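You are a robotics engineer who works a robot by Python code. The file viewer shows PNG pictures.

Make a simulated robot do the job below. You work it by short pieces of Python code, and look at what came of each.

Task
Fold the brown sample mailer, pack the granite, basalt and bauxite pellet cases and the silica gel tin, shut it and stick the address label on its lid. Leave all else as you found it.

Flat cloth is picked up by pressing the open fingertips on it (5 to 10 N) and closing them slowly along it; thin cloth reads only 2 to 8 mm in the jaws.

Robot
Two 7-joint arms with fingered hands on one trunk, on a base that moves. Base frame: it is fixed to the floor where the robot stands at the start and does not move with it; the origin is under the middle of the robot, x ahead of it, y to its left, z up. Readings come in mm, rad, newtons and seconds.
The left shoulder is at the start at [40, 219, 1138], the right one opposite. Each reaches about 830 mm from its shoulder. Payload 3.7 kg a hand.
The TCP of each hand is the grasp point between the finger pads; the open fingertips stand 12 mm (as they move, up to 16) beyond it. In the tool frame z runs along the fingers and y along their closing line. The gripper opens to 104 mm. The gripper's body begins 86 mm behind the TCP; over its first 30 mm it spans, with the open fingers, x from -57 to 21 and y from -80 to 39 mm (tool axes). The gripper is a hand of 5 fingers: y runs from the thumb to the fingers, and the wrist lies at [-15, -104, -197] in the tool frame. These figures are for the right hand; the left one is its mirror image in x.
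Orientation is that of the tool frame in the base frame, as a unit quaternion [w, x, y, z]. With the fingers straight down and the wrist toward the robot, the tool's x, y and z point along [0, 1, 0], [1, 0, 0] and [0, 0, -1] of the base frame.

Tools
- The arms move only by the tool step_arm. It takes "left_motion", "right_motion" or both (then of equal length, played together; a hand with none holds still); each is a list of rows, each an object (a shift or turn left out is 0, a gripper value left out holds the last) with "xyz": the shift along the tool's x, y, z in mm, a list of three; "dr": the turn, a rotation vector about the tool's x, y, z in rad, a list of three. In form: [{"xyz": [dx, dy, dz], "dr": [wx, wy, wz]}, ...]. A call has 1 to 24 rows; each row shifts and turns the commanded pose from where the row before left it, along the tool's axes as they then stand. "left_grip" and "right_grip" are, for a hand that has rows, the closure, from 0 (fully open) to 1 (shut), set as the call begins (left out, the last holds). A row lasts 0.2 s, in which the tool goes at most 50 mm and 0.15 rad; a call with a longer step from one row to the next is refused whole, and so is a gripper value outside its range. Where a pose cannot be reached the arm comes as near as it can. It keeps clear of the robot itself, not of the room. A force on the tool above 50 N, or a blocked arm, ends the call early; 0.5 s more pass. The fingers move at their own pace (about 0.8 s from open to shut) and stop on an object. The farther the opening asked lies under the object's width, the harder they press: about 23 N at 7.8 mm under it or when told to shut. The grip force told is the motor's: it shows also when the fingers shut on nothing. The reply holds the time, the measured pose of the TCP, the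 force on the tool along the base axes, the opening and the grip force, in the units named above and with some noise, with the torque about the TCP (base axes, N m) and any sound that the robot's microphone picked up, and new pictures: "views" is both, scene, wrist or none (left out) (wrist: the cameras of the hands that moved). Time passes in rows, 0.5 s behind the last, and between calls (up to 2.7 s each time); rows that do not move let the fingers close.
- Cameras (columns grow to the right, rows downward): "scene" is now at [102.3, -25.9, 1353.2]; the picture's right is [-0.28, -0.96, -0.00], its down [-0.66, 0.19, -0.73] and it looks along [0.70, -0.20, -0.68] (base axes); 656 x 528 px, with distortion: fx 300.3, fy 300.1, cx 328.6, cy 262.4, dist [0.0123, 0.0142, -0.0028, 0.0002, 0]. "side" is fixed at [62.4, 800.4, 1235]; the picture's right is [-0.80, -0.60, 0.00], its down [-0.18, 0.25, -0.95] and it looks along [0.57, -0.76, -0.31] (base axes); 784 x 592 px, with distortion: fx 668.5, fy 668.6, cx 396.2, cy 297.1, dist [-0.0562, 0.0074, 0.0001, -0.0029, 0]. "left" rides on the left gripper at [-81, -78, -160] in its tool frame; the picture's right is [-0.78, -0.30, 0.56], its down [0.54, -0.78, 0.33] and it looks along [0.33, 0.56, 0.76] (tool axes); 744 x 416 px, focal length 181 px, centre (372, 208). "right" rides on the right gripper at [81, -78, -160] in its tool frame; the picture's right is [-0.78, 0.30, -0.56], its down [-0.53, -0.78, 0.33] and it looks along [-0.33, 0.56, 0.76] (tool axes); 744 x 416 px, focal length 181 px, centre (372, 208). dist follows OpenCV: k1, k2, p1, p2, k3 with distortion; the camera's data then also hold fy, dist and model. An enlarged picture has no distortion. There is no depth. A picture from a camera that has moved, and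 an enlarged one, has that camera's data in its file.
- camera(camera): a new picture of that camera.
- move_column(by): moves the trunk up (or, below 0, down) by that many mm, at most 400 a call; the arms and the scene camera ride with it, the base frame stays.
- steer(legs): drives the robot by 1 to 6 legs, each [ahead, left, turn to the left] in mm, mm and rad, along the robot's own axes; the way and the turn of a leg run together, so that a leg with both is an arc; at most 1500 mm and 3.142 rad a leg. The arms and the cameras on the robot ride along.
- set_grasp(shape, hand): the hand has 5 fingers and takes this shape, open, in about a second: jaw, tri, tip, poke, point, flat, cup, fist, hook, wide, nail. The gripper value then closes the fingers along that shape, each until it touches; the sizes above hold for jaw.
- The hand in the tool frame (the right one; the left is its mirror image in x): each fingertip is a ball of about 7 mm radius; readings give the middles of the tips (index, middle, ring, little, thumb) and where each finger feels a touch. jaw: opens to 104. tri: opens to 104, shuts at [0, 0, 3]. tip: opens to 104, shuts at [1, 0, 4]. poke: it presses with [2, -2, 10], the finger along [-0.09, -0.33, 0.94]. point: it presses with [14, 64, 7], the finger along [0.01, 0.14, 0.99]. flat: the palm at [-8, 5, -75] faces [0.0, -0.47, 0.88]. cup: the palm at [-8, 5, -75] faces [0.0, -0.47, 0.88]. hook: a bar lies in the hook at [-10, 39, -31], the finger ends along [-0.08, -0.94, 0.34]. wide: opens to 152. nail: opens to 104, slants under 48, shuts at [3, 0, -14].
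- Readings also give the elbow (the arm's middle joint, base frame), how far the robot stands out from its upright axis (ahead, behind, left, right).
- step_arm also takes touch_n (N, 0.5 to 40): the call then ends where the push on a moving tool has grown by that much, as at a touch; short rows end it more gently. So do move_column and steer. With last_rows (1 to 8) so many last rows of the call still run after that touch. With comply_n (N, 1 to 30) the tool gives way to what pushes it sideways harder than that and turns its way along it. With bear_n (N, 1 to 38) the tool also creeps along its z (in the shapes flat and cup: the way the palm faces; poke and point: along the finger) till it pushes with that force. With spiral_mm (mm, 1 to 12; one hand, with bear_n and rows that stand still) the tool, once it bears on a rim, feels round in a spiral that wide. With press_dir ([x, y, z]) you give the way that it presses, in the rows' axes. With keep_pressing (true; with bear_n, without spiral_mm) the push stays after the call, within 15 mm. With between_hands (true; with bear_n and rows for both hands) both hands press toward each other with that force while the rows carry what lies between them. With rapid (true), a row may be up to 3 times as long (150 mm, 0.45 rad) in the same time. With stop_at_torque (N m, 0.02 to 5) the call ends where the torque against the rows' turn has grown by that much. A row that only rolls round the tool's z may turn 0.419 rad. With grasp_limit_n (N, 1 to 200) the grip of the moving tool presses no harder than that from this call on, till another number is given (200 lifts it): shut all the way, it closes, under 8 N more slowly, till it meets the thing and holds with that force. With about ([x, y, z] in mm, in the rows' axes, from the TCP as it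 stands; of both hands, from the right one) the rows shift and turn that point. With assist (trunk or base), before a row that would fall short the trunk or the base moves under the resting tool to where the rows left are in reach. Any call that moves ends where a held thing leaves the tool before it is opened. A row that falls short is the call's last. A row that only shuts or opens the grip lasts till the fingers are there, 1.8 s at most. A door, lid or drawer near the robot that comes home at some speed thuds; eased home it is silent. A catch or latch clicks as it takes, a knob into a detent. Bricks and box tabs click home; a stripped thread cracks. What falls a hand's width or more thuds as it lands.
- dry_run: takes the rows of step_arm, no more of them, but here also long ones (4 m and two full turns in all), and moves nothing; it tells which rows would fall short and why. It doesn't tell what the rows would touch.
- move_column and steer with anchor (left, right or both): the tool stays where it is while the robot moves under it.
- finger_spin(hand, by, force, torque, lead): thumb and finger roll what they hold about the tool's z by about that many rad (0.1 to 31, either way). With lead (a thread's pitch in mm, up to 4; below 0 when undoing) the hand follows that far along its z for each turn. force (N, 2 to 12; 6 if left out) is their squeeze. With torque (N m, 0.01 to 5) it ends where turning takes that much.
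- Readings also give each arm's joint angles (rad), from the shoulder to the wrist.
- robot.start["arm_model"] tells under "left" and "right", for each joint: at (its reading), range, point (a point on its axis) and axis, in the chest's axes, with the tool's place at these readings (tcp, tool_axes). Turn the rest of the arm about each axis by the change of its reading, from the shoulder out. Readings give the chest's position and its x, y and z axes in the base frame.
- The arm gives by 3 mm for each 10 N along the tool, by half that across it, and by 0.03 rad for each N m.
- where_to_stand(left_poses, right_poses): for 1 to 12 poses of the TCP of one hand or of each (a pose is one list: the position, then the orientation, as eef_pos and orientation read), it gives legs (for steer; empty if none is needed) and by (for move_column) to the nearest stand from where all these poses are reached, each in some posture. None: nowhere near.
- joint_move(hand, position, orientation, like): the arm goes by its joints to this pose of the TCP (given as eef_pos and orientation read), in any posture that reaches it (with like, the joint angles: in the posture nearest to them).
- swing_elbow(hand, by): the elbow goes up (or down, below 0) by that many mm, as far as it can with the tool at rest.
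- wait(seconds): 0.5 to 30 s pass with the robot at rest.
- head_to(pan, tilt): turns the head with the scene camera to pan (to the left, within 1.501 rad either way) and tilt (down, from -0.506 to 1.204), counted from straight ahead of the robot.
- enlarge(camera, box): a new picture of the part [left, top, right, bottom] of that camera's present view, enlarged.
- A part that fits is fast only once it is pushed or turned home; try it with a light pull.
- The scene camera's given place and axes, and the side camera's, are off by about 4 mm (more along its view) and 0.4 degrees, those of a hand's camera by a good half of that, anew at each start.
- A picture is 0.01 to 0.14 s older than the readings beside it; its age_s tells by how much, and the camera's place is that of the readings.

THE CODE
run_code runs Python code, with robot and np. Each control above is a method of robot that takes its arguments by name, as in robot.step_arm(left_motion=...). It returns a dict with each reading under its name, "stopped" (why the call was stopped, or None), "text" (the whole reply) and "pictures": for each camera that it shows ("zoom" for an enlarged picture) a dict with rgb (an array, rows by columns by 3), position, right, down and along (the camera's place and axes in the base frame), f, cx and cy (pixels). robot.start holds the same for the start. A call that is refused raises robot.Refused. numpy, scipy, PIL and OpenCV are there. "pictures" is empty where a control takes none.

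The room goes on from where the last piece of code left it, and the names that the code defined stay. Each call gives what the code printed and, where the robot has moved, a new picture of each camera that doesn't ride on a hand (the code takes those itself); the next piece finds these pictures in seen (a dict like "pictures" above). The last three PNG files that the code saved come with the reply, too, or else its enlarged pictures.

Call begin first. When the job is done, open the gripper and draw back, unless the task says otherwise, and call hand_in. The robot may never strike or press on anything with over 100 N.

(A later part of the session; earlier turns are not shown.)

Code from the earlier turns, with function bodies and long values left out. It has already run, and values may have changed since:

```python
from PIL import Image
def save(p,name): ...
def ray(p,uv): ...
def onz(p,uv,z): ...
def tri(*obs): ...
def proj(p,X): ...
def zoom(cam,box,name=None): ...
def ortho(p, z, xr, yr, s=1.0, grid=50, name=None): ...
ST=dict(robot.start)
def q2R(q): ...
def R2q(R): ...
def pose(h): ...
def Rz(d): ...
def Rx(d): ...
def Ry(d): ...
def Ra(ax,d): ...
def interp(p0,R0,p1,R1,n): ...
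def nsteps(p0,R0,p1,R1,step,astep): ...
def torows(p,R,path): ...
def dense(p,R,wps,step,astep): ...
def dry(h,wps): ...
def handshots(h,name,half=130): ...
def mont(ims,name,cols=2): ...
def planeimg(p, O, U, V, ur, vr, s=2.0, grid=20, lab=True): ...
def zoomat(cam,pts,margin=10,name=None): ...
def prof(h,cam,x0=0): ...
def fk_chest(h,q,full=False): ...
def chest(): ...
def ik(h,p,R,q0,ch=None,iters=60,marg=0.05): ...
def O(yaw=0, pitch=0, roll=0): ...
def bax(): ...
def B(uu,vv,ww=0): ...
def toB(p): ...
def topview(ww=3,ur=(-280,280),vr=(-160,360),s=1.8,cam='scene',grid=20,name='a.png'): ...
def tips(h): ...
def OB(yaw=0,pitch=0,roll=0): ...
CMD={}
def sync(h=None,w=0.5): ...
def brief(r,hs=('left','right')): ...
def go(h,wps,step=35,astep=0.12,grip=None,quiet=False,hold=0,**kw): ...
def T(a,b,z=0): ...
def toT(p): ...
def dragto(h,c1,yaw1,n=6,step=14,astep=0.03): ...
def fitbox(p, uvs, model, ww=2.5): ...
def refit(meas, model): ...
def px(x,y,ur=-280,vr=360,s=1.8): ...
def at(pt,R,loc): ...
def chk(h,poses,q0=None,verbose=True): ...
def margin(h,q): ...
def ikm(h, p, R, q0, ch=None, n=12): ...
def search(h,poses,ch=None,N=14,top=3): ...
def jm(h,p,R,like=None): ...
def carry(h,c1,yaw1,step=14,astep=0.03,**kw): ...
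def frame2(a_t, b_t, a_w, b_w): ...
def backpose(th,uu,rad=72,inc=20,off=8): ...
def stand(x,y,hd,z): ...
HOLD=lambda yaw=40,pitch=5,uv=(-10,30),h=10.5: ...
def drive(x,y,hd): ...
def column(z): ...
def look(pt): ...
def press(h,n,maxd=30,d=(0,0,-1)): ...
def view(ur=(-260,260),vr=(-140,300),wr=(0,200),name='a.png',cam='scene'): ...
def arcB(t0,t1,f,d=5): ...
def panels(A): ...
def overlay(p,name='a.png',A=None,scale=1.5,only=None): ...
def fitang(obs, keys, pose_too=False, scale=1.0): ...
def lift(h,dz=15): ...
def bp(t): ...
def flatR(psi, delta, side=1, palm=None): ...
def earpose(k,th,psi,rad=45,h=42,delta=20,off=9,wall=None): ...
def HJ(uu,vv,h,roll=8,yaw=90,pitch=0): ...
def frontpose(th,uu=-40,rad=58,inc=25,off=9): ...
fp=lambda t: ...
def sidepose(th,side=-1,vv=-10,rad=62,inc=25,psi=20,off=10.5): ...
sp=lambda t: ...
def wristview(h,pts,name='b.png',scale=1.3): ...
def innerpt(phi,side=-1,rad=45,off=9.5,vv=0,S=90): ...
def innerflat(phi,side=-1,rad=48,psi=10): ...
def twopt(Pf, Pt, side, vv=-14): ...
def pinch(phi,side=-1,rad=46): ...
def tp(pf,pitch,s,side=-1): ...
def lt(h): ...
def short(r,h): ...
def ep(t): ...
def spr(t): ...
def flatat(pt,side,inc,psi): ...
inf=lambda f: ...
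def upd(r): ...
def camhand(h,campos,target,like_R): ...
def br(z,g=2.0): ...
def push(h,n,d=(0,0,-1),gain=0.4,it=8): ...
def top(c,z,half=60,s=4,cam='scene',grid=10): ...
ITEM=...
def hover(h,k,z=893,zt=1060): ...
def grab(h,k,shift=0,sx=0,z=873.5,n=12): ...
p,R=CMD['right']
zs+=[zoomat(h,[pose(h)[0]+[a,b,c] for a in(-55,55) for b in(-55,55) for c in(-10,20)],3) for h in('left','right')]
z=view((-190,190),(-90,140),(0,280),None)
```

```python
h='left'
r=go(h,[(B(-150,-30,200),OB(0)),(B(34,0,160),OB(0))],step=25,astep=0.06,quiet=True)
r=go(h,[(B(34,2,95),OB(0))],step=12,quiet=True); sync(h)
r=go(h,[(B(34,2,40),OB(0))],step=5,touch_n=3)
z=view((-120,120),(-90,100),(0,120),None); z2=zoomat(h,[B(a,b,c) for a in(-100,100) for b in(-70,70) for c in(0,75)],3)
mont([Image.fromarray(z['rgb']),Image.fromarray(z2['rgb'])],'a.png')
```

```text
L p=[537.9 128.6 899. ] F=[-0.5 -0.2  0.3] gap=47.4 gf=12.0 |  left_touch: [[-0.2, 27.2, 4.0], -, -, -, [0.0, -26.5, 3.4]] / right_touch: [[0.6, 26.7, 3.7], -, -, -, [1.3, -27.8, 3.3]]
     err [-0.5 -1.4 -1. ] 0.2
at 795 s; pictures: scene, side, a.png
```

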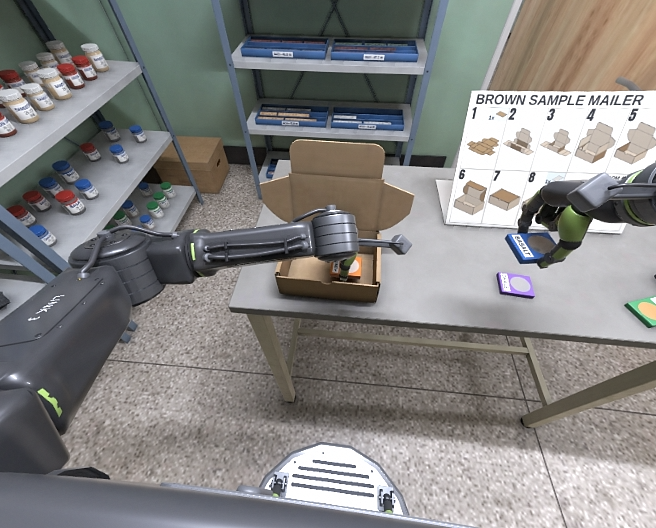

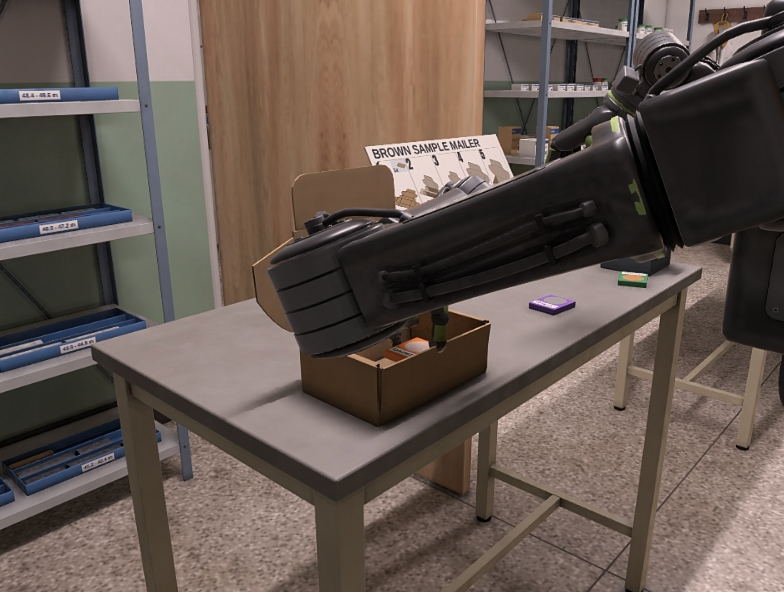

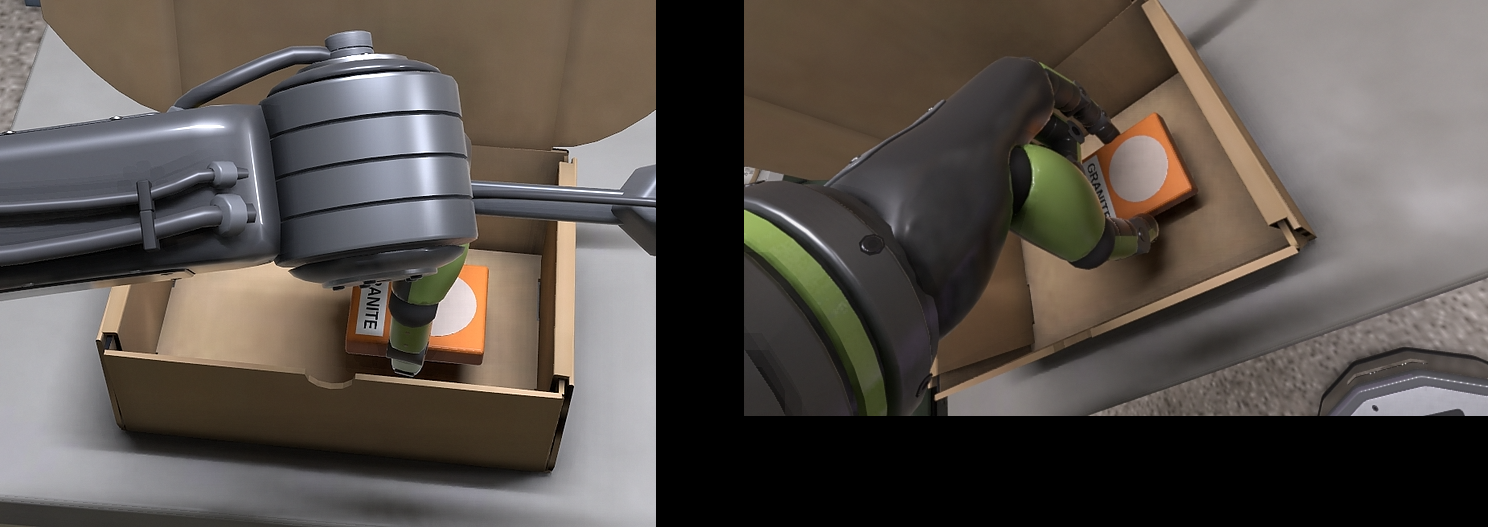

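```python
r=go(h,[(B(38,6,40),OB(0))],step=5,quiet=True)
r=go(h,[(B(38,6,10),OB(0))],step=2.5,touch_n=2)
r=go(h,[(None,None)],grip=0.40,hold=2)
p,R=CMD[h]
r=go(h,[(p+[0,0,30],R)],step=8,quiet=True)
r=go(h,[(B(38,0,160),OB(0))],step=20,quiet=True)
r=go(h,[(B(-150,-30,200),OB(0)),(B(-240,-40,210),OB(-5))],step=30,quiet=True)
z=view((-120,120),(-90,100),(0,120),None); overlay(z,'a.png')
```

```text
L p=[543.2 124.4 875.1] F=[-0.5  0.2  0.2] gap=47.4 gf=11.6 |  left_touch: [[0.2, 26.7, 3.4], -, -, -, [-0.5, -27.6, 3.0]] / right_touch: [[0.3, 26.9, 3.8], -, -, -, [0.4, -26.8, 3.2]] / stopped in row 11 (left hand): the force on the tool changed by as much as was asked; the commanded pose now lies on the row's line, as far along as the tool got
     err [ 1.2 -1.2  5.1] 0.2
L p=[543.2 124.5 874.8] F=[-0.3  0.2 -0.5] gap=63.0 gf=0.1 |  left_mean force: [-0.01, -0.11, 0.32] / right_mean force: [-0.09, -0.06, -0.14] / right_touch: [[-0.9, 27.3, 3.9], -, -, -, [1.0, -27.0, 2.5]]
     err [ 0.   0.1 -0.3] 0.0
at 806 s; pictures: scene, side, a.png
```

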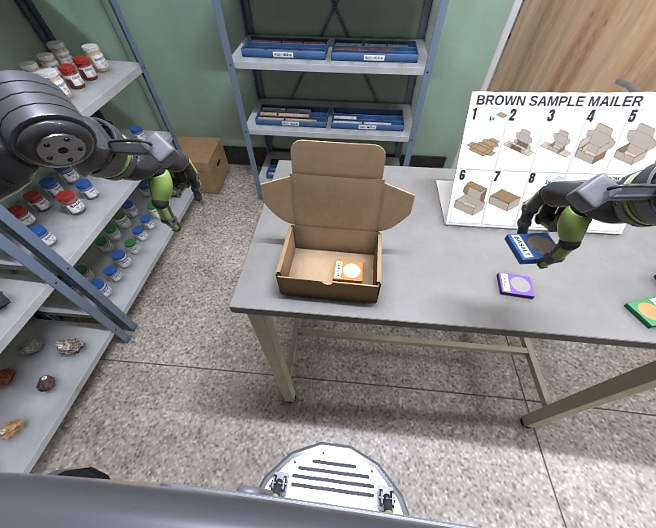

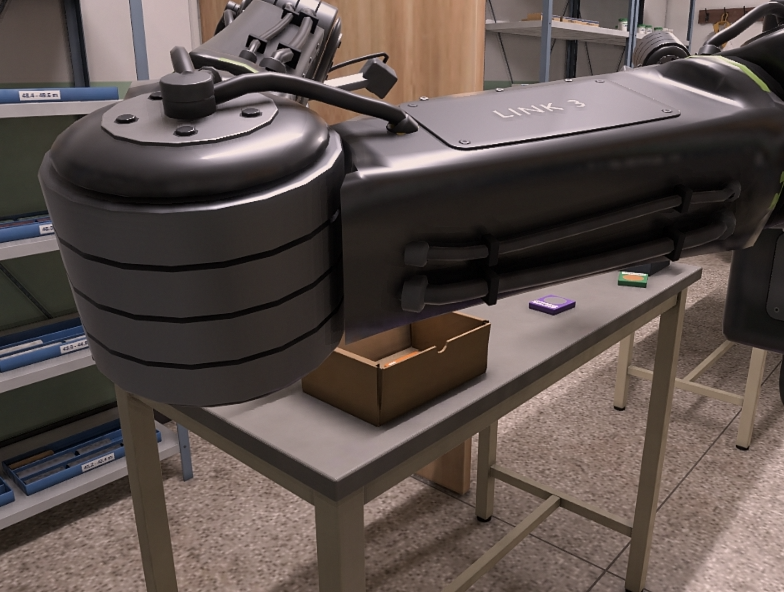

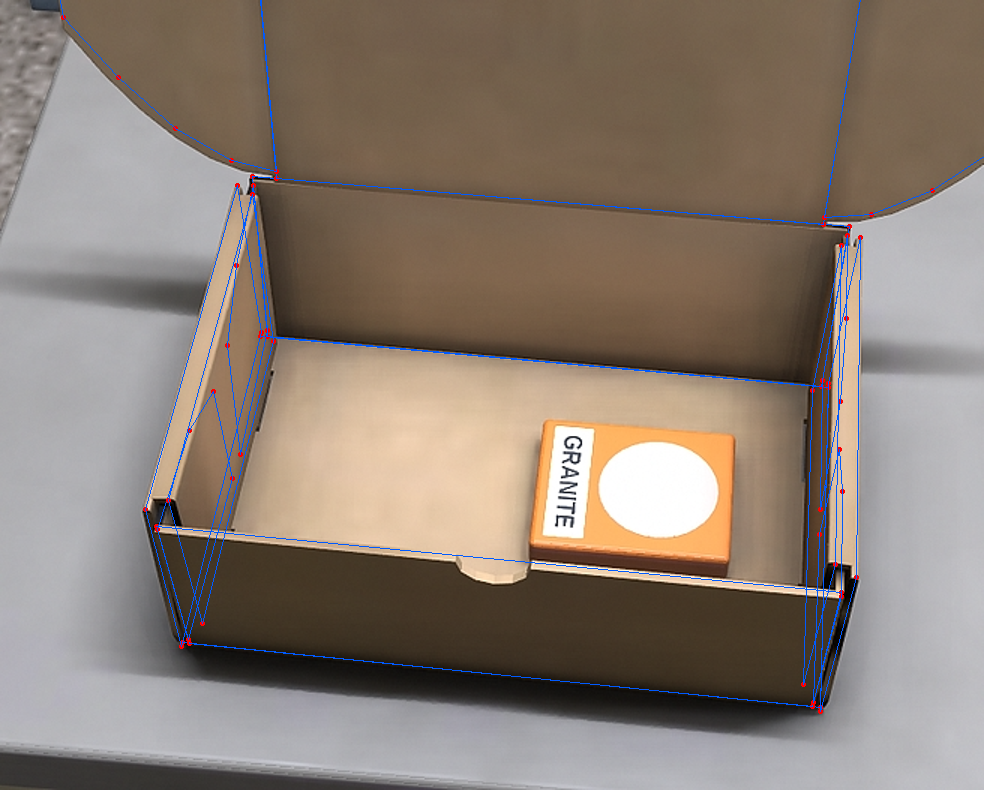

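```python
def put(h,uu,vv,hh,rel,park):
    s=1 if h=='right' else -1
    r=go(h,[(B(s*150,-30,200),OB(0)),(B(uu,0,160),OB(0))],step=25,astep=0.06,quiet=True)
    r=go(h,[(B(uu,2,95),OB(0))],step=12,quiet=True); sync(h)
    r=go(h,[(B(uu,vv,hh+22),OB(0))],step=5,touch_n=3)
    z=view((-120,120),(-90,100),(0,120),None); z2=zoomat(h,[B(a,b,c) for a in(-100,100) for b in(-70,70) for c in(0,75)],3)
    mont([Image.fromarray(z['rgb']),Image.fromarray(z2['rgb'])],'b.png')
    return r
def put2(h,uu,vv,hh,rel):
    s=1 if h=='right' else -1
    r=go(h,[(B(uu,vv,hh-6),OB(0))],step=2.5,touch_n=2)
    print('height',toB(pose(h)[0]))
    r=go(h,[(None,None)],grip=rel,hold=2,quiet=True)
    p,R=CMD[h]
    r=go(h,[(p+[0,0,30],R)],step=8,quiet=True)
    r=go(h,[(B(uu,0,160),OB(0))],step=20,quiet=True)
    r=go(h,[(B(s*150,-30,200),OB(0)),(B(s*260,-40,210),OB(s*5))],step=30,quiet=True)
    z=view((-120,120),(-90,100),(0,120),None); overlay(z,'a.png')
r=put('right',-38,6,15,0.4,None)
```

```text
R p=[551.9 199.1 897.8] F=[-0.3 -0.2 -0.3] gap=47.5 gf=12.2 |  right_touch: [[-0.1, 26.7, 4.3], -, -, -, [1.0, -27.1, 2.8]]
     err [ 1.4 -2.   0.8] 0.4
at 816 s; pictures: scene, side, b.png
```

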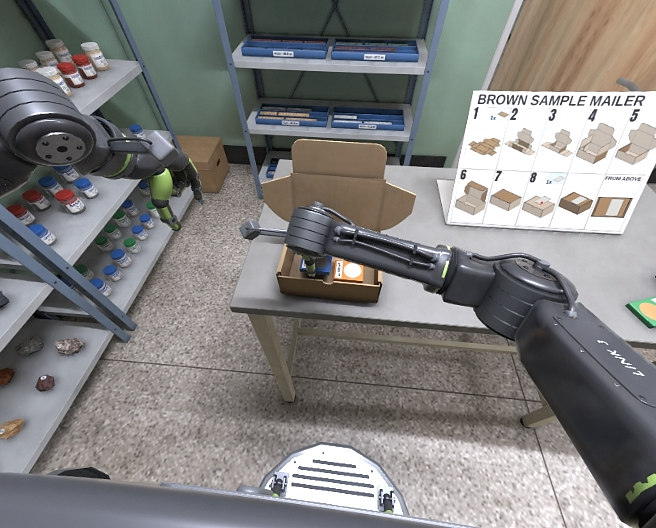

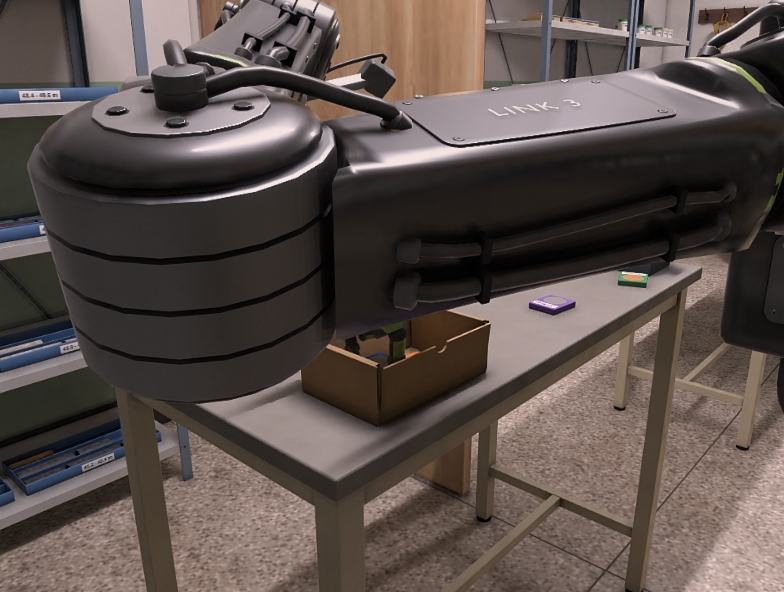

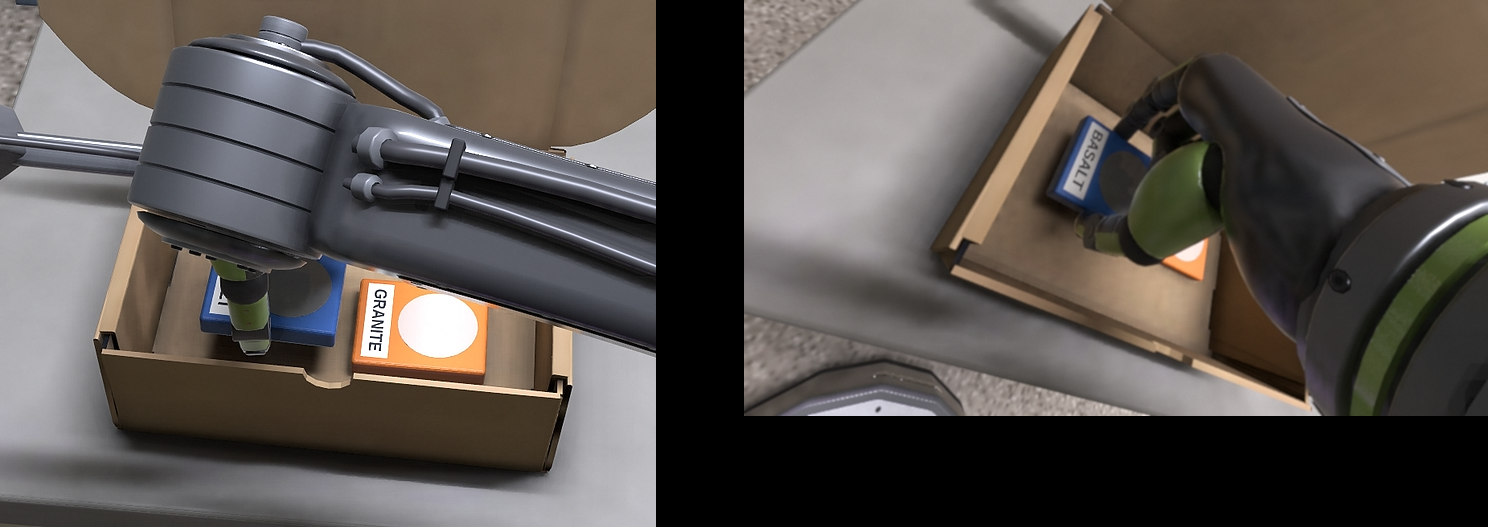

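```python
put2('right',-38,6,15,0.40)
```

```text
R p=[550.9 199.6 876. ] F=[0.7 0.3 0.9] gap=47.5 gf=12.2 |  right_touch: [[0.0, 27.0, 4.0], -, -, -, [0.9, -27.3, 3.2]] / stopped in row 12 (right hand): the force on the tool changed by as much as was asked; the commanded pose now lies on the row's line, as far along as the tool got
     err [ 0.4 -1.5  7. ] 0.4
height [-36.57    6.571  16.   ]
at 826 s; pictures: scene, side, a.png
```

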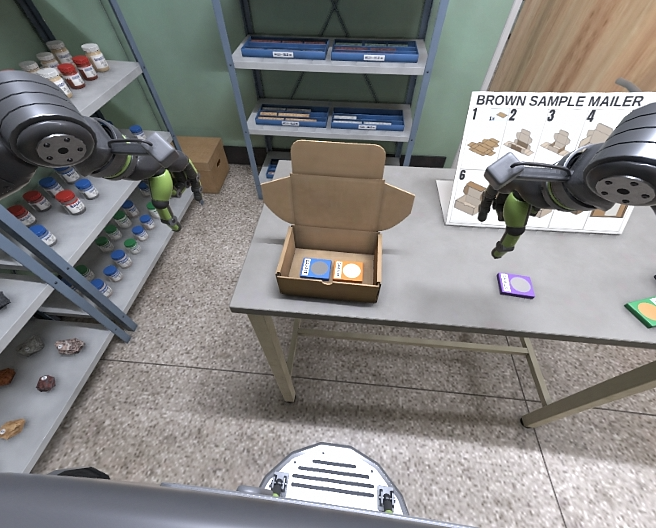

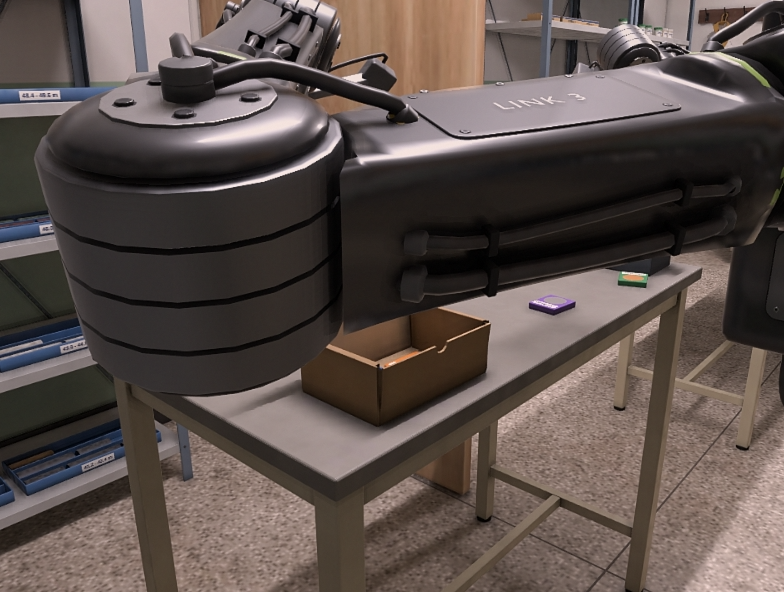

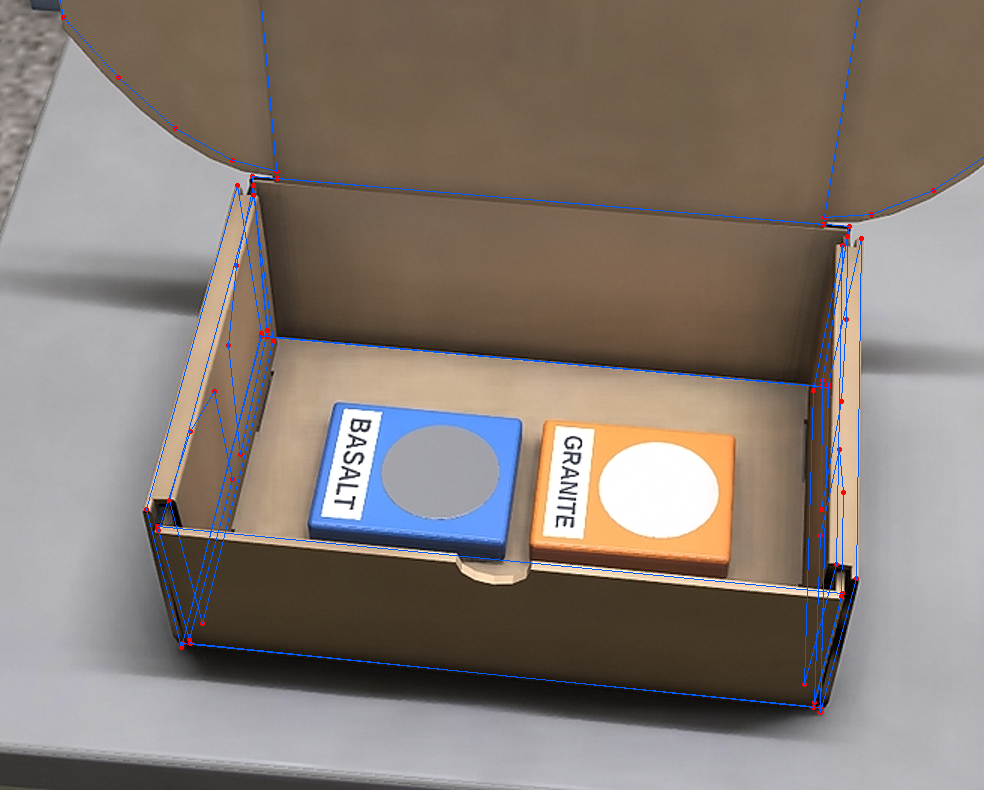

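```python
r=go('left',[((470,440,1090),O(-12))],step=30,quiet=True)
r=go('right',[((440,-110,1090),O(5))],step=30,quiet=True)
r=drive(15,-600,-5.2)
look((450,-520,860))
print(ST['left_elbow'],ST['right_elbow'])
c,yaw,wd=ITEM['bauxite']
print(chk('left',[((c[0],c[1],1060),O(yaw)),((c[0],c[1],893),O(yaw)),((c[0],c[1],873),O(yaw))]))
I,zz=top(c,872); I.save('a.png')
```

```text
L p=[ 454.  -308.2 1088. ] F=[0.9 0.7 0.5] gap=63.3 gf=0.0 | R p=[ 429.5 -859.  1092.2] F=[ 0.5 -0.2 -0.1] gap=64.3 gf=0.0 |  
[21.4, -587.5, -0.097] [22.8, -584.1, 1215.1] [488.0, 304.0, 602.0, 575.0]
[159.5, -61.2, 1210.4] [160.3, -1098.7, 1192.5]
[ 439. -480. 1060.] e=0.000 [ 1.51  0.69 -1.34  2.31  1.03 -1.95  1.79] elbow [ 355. -204. 1204.]
[ 439. -480.  893.] e=0.000 [ 1.2   0.7  -1.65  2.22  0.54 -1.7   1.88] elbow [ 336. -200. 1121.]
[ 439. -480.  873.] e=0.000 [ 1.16  0.7  -1.68  2.19  0.49 -1.67  1.89] elbow [ 333. -202. 1111.]
[ 1.163  0.698 -1.679  2.187  0.488 -1.671  1.893]
at 835 s; pictures: scene, side, a.png
```

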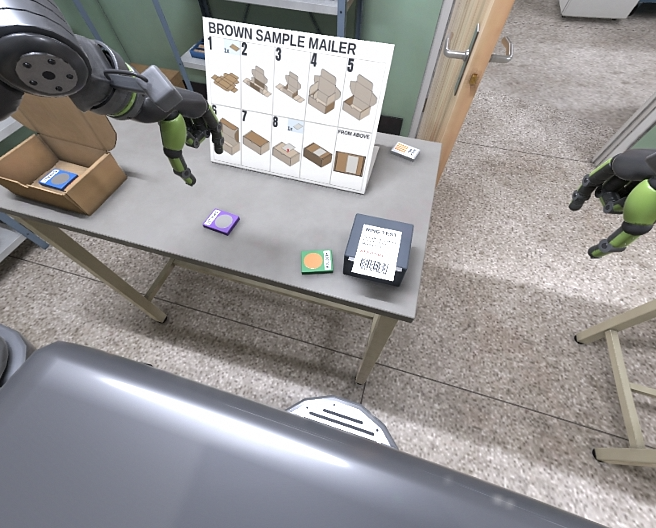

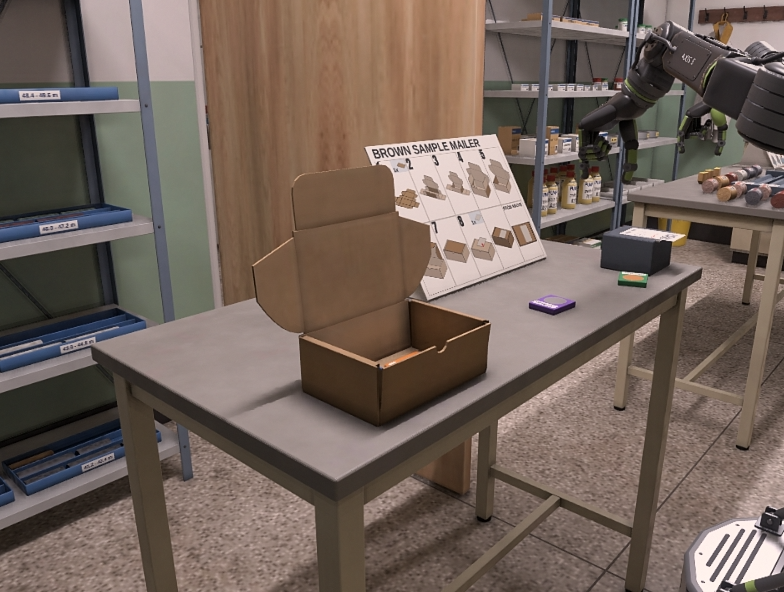

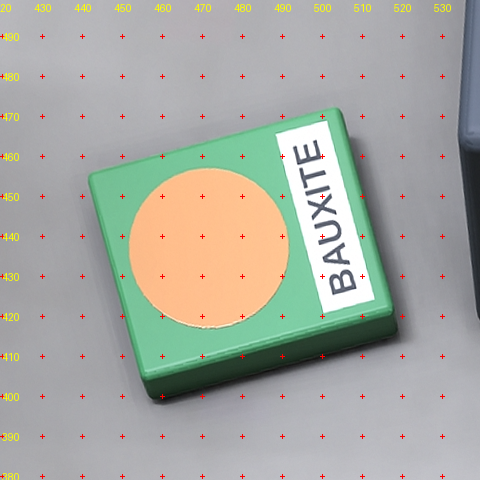

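```python
dp=[(a,b,c) for a in(370,550) for b in(-520,-670) for c in(860,945)]
D1=zoomat('scene',dp,2); D2=zoomat('side',dp,2)
save(D1,'b.png'); save(D2,'c.png')
ITEM['bauxite']=((438.5,-479.6),15.5,53)
hover('left','bauxite')
```

```text
L p=[ 439.6 -480.6  892. ] F=[ 0.2 -0.7  0.5] gap=66.5 gf=0.0 |  
     err [ 1.1 -1.  -1. ] 0.2
[1.307, 0.702, -1.766, 2.227, 0.585, -1.658, 1.965] [[ 478.472 -470.019  887.572]
 [ 400.297 -491.217  888.629]]
at 840 s; pictures: scene, side, b.png, c.png, a.png
```

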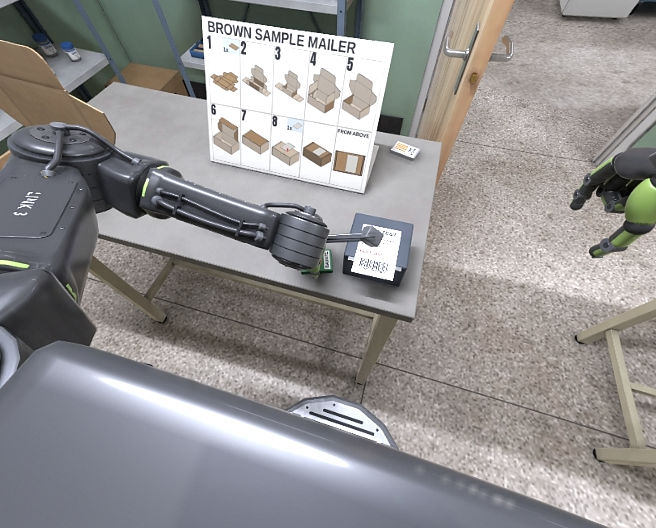

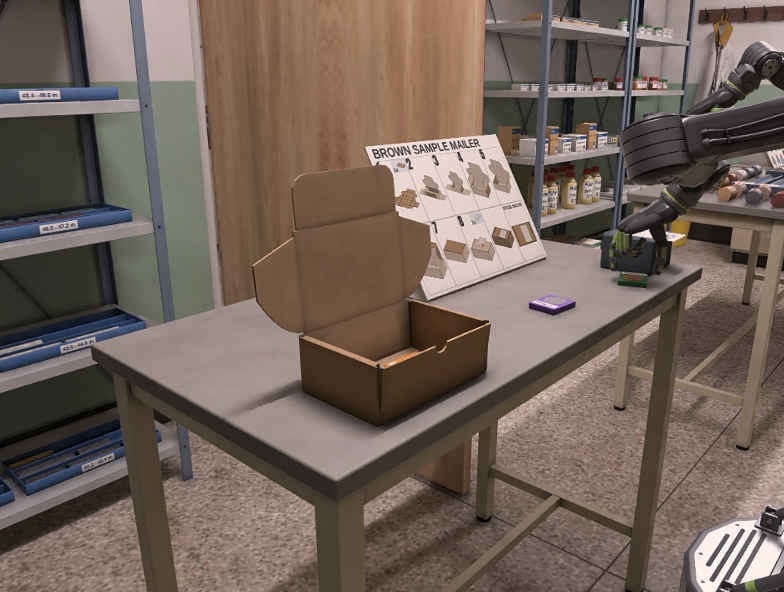

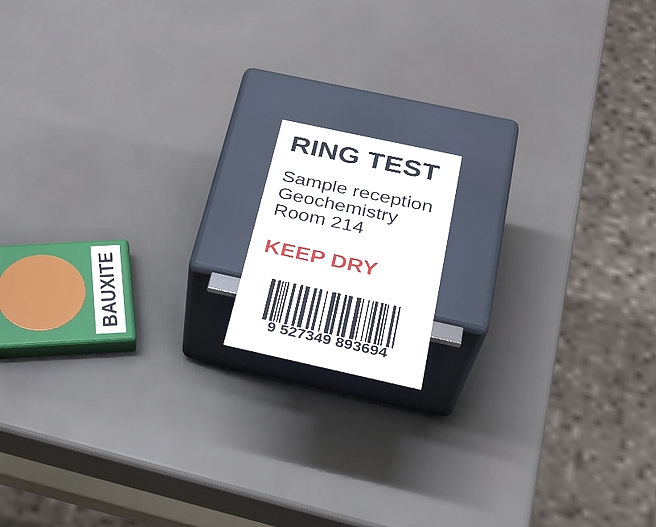

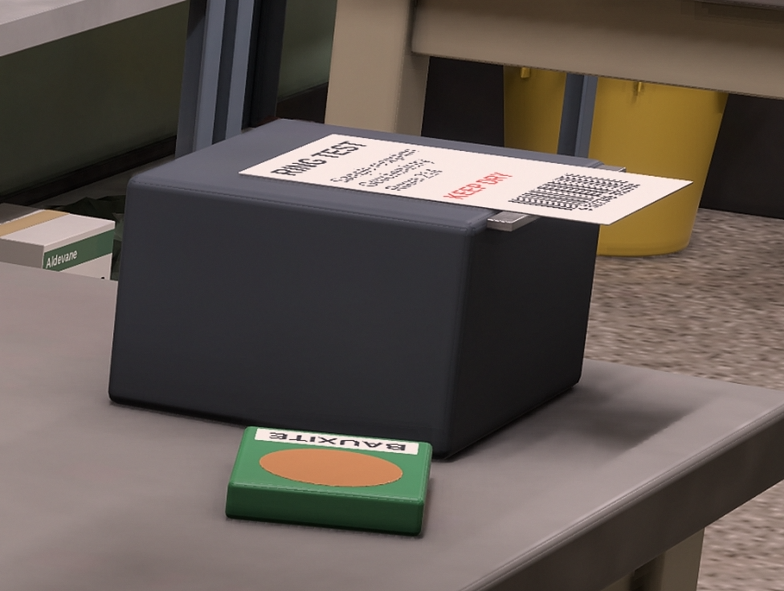

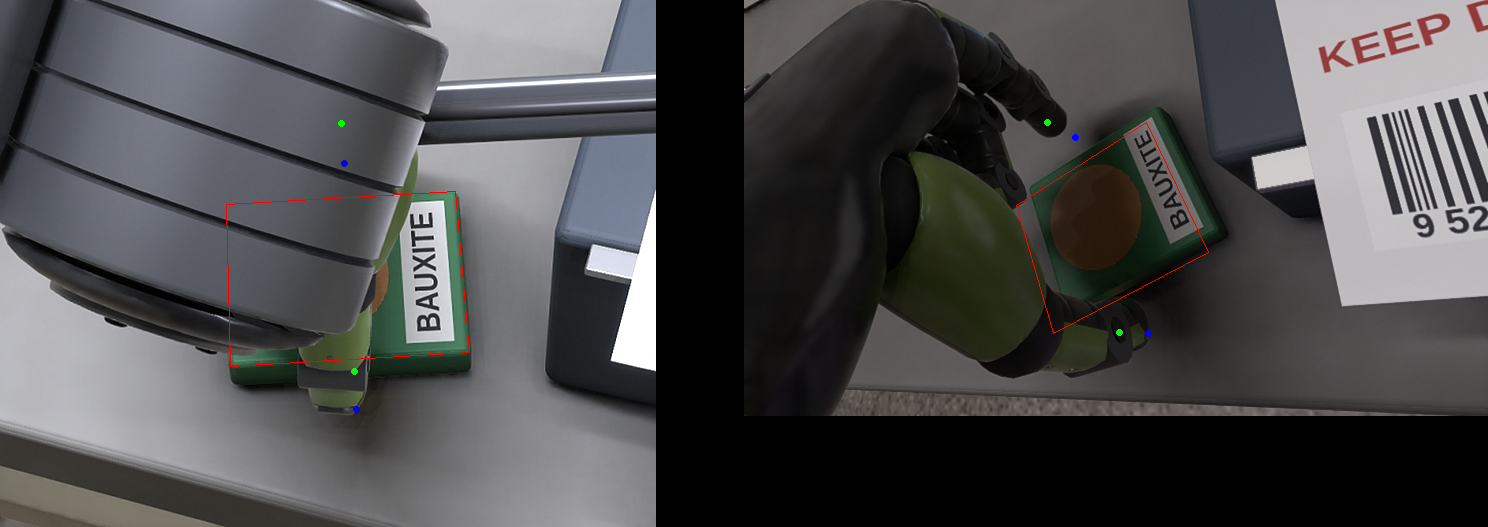

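```python
r=grab('left','bauxite',4,-4)
p,R=CMD['left']
r=go('left',[(p+[0,0,150],R)],step=15,quiet=True)
r=go('left',[((460,-330,1090),O(-10))],step=25,astep=0.06)
look((600,-1100,700))
```

```text
L p=[ 444.1 -483.3  873.4] F=[ 1.2 -0.2  0.8] gap=66.5 gf=0.0 |  
     err [ 0.7 -0.9 -0.1] 0.2
L p=[ 443.9 -483.1  873.3] F=[-0.3  0.5 -0.5] gap=47.5 gf=11.8 |  left_mean force: [0.09, -0.04, 0.07] / left_touch: [[0.3, 27.1, 4.0], -, -, -, [-0.4, -27.0, 3.3]] / right_mean force: [-0.07, 0.0, 0.04]
     err [ 0.5 -0.7 -0.2] 0.2
L p=[ 443.9 -481.9  901.5] F=[-0.2  0.1 -0.1] gap=47.5 gf=12.4 |  left_touch: [[0.7, 26.4, 4.1], -, -, -, [0.8, -26.8, 3.2]]
     err [ 0.5  0.5 -2. ] 0.2
L p=[ 463.  -329.3 1090.7] F=[-0.2  0.  -0.9] gap=47.0 gf=11.7 |  left_touch: [[-0.5, 26.8, 4.2], -, -, -, [0.2, -27.1, 3.3]]
     err [3.  0.7 0.7] 0.5
at 853 s; pictures: scene, side, a.png
```

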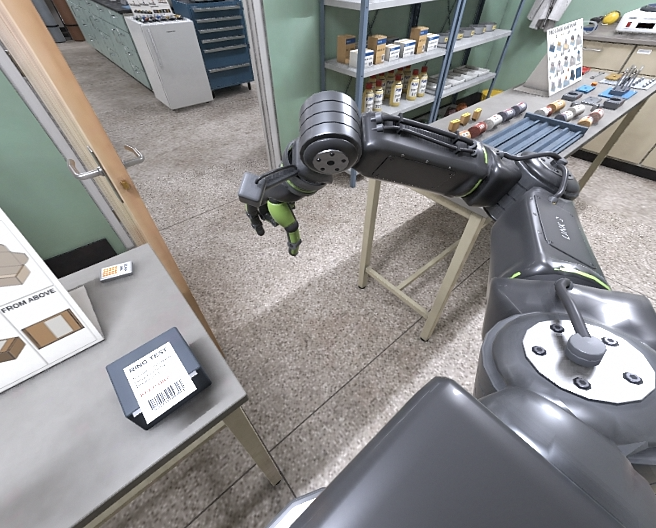

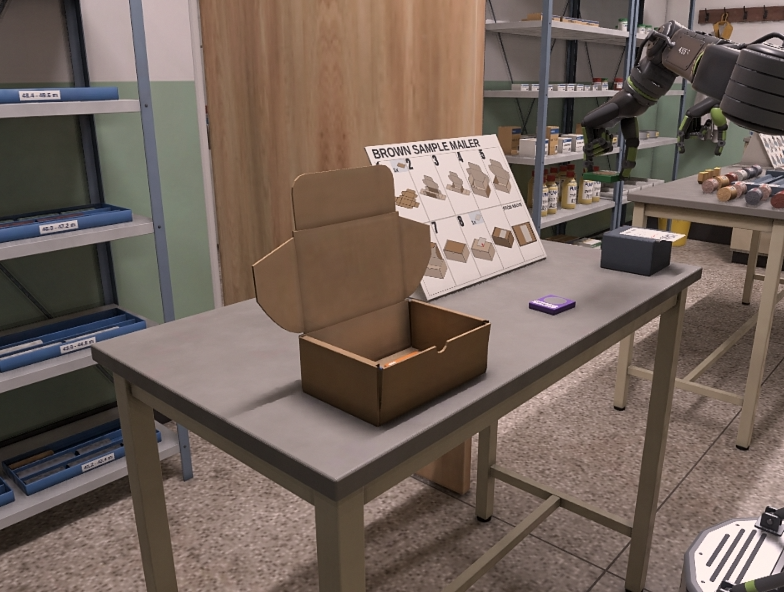

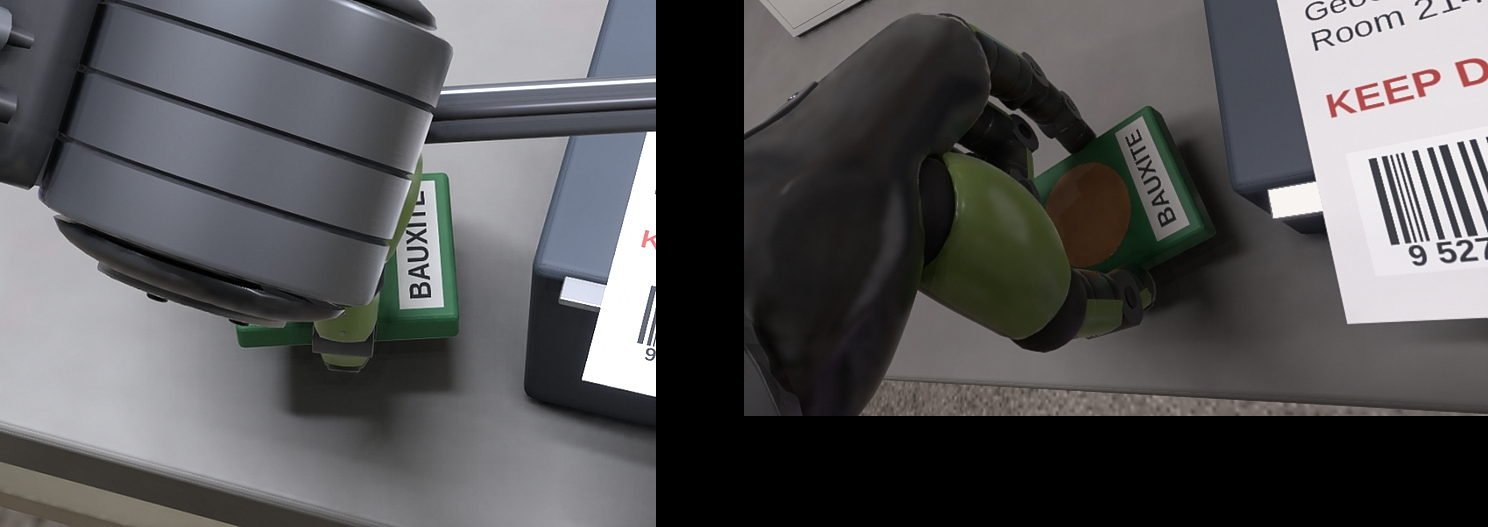

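```python
P=seen['scene']
print(onz(P,(424,338),0),onz(P,(360,288),0),onz(P,(487,219),860),onz(P,(278,484),0),onz(P,(245,398),860))
print(onz(P,(116,270),874))
```

```text
[  316.199 -1591.011     0.   ] [  782.196 -1614.799     0.   ] [  271.895 -1510.065   860.   ] [ 376.644 -649.811    0.   ] [ 353.358 -683.684  860.   ]
[ 835.86  -638.145  874.   ]
at 853 s; pictures: none, as the robot has not moved
```

```python
S=seen['side']
print('door bottom',onz(S,(470,495),5),onz(S,(413,478),5))
r=look((1000,-750,1000)); P2=r['pictures']['scene']; save(P2,'a.png')
c,yaw,wd=ITEM['tin']
for st in[(420,-1010,45),(380,-1000,40),(340,-1000,30),(300,-1000,20)]:
    ch=(np.array([st[0],st[1],1215.]),Rz(st[2])@np.array(chest()[1])@np.eye(3)@np.linalg.inv(np.eye(3)) if False else Rz(st[2]-np.degrees(ST['robot x, y, heading'][2]))@chest()[1])
    for z in(1060,873):
        q,e,el=ikm('right',np.array([c[0],c[1],z]),O(yaw),np.array([1.0,0.3,-1.0,1.6,0.9,-1.3,0.4]),ch)
        print(st,z,'%.3f'%e,np.round(q,2),np.round(el))
```

```text
door bottom [ 951.519 -774.263    5.   ] [1150.697 -745.394    5.   ]
(420, -1010, 45) 1060 0.001 [ 1.52  0.46 -1.36  1.63  1.09 -1.28  0.79] [  895. -1016.  1205.]
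(420, -1010, 45) 873 0.000 [ 1.    0.4  -1.22  1.52  0.65 -1.12  0.69] [  857. -1030.  1061.]
(380, -1000, 40) 1060 0.001 [ 1.49  0.39 -1.32  1.48  1.12 -1.24  0.61] [  845. -1025.  1198.]
(380, -1000, 40) 873 0.000 [ 1.04  0.33 -1.21  1.37  0.74 -1.04  0.53] [  808. -1034.  1067.]
(340, -1000, 30) 1060 0.001 [ 1.51  0.12 -1.31  1.12  1.2  -1.16  0.33] [  766. -1026.  1202.]
(340, -1000, 30) 873 0.001 [ 1.14  0.07 -1.27  0.98  0.92 -0.91  0.25] [  735. -1024.  1088.]
(300, -1000, 20) 1060 0.001 [ 1.6  -0.26 -1.37  0.5   1.47 -1.04 -0.09] [ 659. -992. 1228.]
(300, -1000, 20) 873 0.021 [ 1.3  -0.35 -1.57  0.27  1.58 -0.71 -0.29] [ 630. -974. 1138.]
at 855 s; pictures: scene, side, a.png
```

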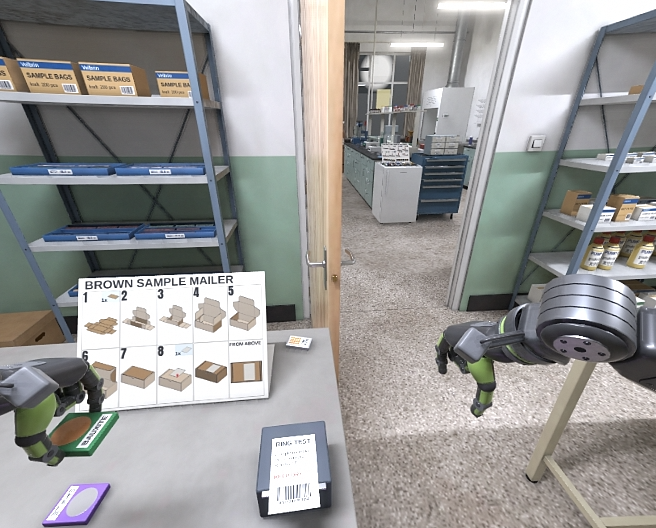

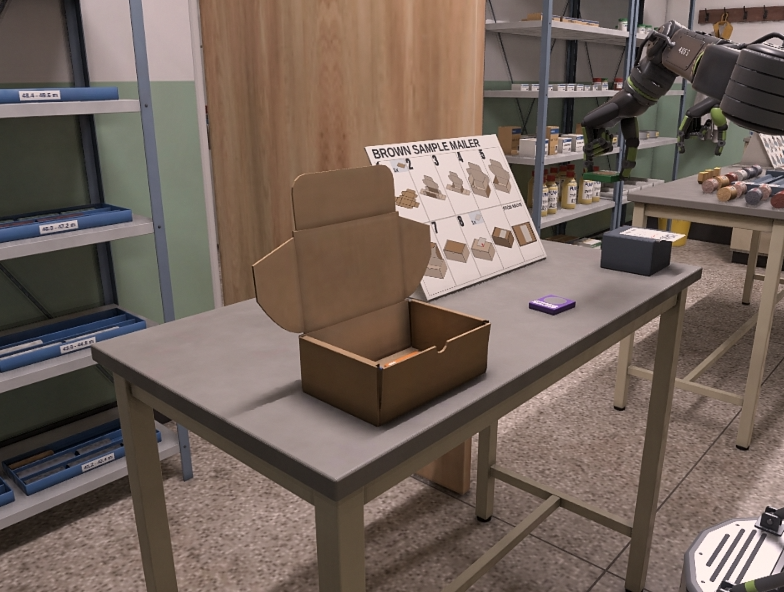

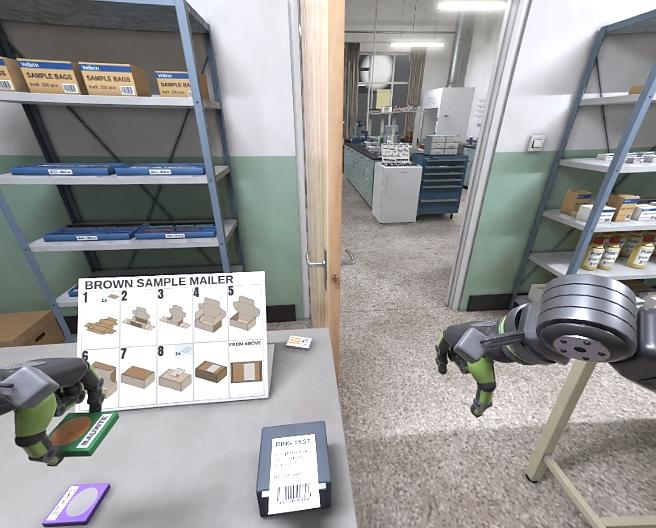

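```python
r=go('right',[((410,-810,1090),O(15))],step=30,quiet=True)
r=drive(40,-900,-5.5)
r=drive(120,-1010,40)
r=drive(380,-1005,40)
r=look((820,-640,870))
print(ST['left_elbow'],ST['right_elbow'])
I,zz=top((832,-630),874,half=90,s=4); I.save('a.png')
```

```text
L p=[ 480.7 -643.  1091.3] F=[ 1.2 -0.7  0.2] gap=47.0 gf=12.1 | R p=[  431.4 -1125.   1087.5] F=[ 0.5 -1.2 -0.4] gap=64.3 gf=0.1 |  left_touch: [[0.2, 27.3, 3.6], -, -, -, [-0.1, -26.6, 2.5]]
[42.8, -893.9, -0.099] [43.1, -897.2, 1217.4] [465.0, 302.0, 594.0, 562.0]
L p=[ 247.1 -523.1 1089.9] F=[ 0.1  0.3 -0.4] gap=46.6 gf=11.7 | R p=[ 551.9 -896.7 1089. ] F=[-0.5  0.7  0.1] gap=64.3 gf=0.0 |  left_touch: [[0.0, 26.1, 4.1], -, -, -, [0.6, -26.4, 2.9]]
[117.4, -1015.2, 0.692] [118.4, -1013.3, 1217.4] [465.0, 302.0, 595.0, 562.0]
L p=[ 511.9 -507.3 1090.1] F=[ 0.1 -0.4 -1.2] gap=46.6 gf=11.6 | R p=[ 818.  -883.6 1087.7] F=[-0.1  0.   0.7] gap=64.3 gf=0.1 |  left_touch: [[-0.3, 27.2, 3.6], -, -, -, [-0.1, -27.1, 3.6]]
[381.8, -997.8, 0.689] [383.8, -998.0, 1216.8] [465.0, 302.0, 595.0, 562.0]
[133.7, -520.7, 1232.7] [852.9, -1248.0, 1184.1]
at 867 s; pictures: scene, side, a.png
```

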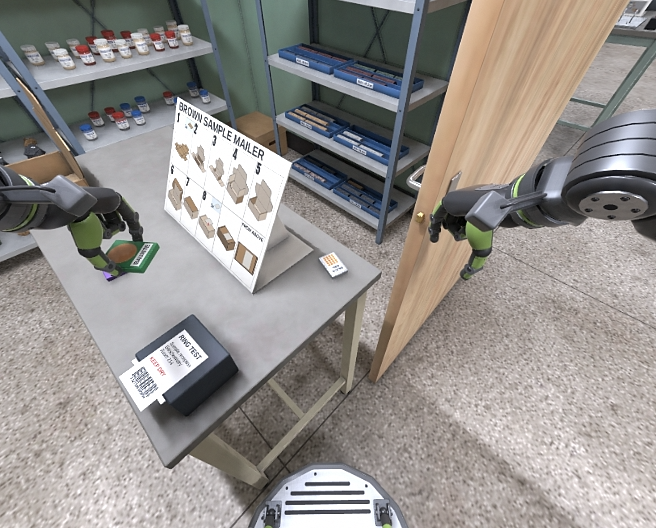

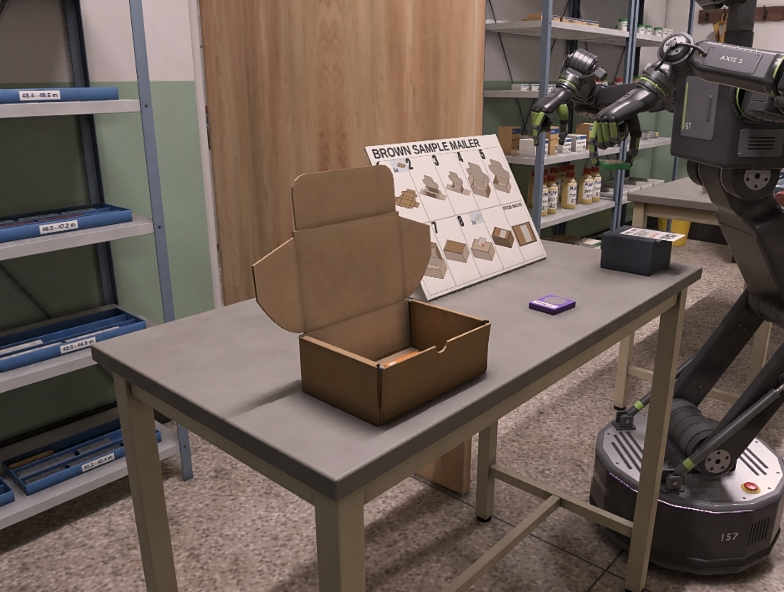

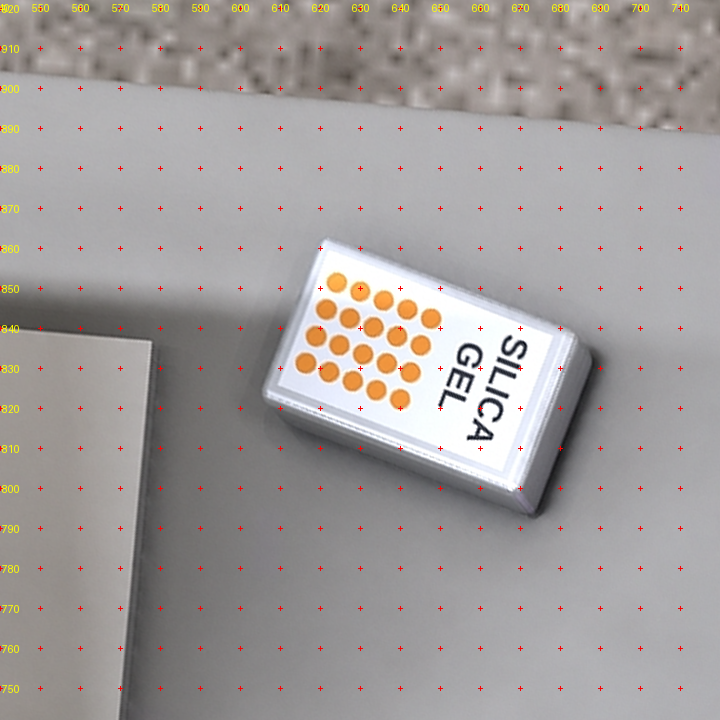

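```python
ITEM['tin']=((836,-644.5),69,67)
sync()
r=go('right',[((780,-820,1050),O(62)),((785,-690,1000),O(69))],step=25,grip=0.22)
print(ST['right_joint angles'],ST['right_elbow'])
hover('right','tin',z=895,zt=970)
```

```text
R p=[ 784.5 -689.2  999.9] F=[ 0.7  0.  -0.3] gap=81.4 gf=0.0 |  left_touch: [[0.1, 26.4, 3.5], -, -, -, [0.6, -27.1, 3.7]]
     err [-0.5  0.8 -0.1] 0.3
[1.246, 0.48, -1.23, 1.822, 0.894, -1.337, 0.749] [849.4, -1066.4, 1133.5]
R p=[ 835.2 -644.7  894.7] F=[ 0.1 -0.3 -0.1] gap=81.4 gf=0.1 |  left_touch: [[-0.3, 27.4, 4.0], -, -, -, [0.2, -26.4, 2.9]]
     err [-0.8 -0.2 -0.3] 0.2
[1.127, 0.38, -1.299, 1.443, 0.822, -1.042, 0.572] [[ 851.767 -601.147  890.667]
 [ 818.073 -688.793  891.635]]
at 874 s; pictures: scene, side, a.png
```

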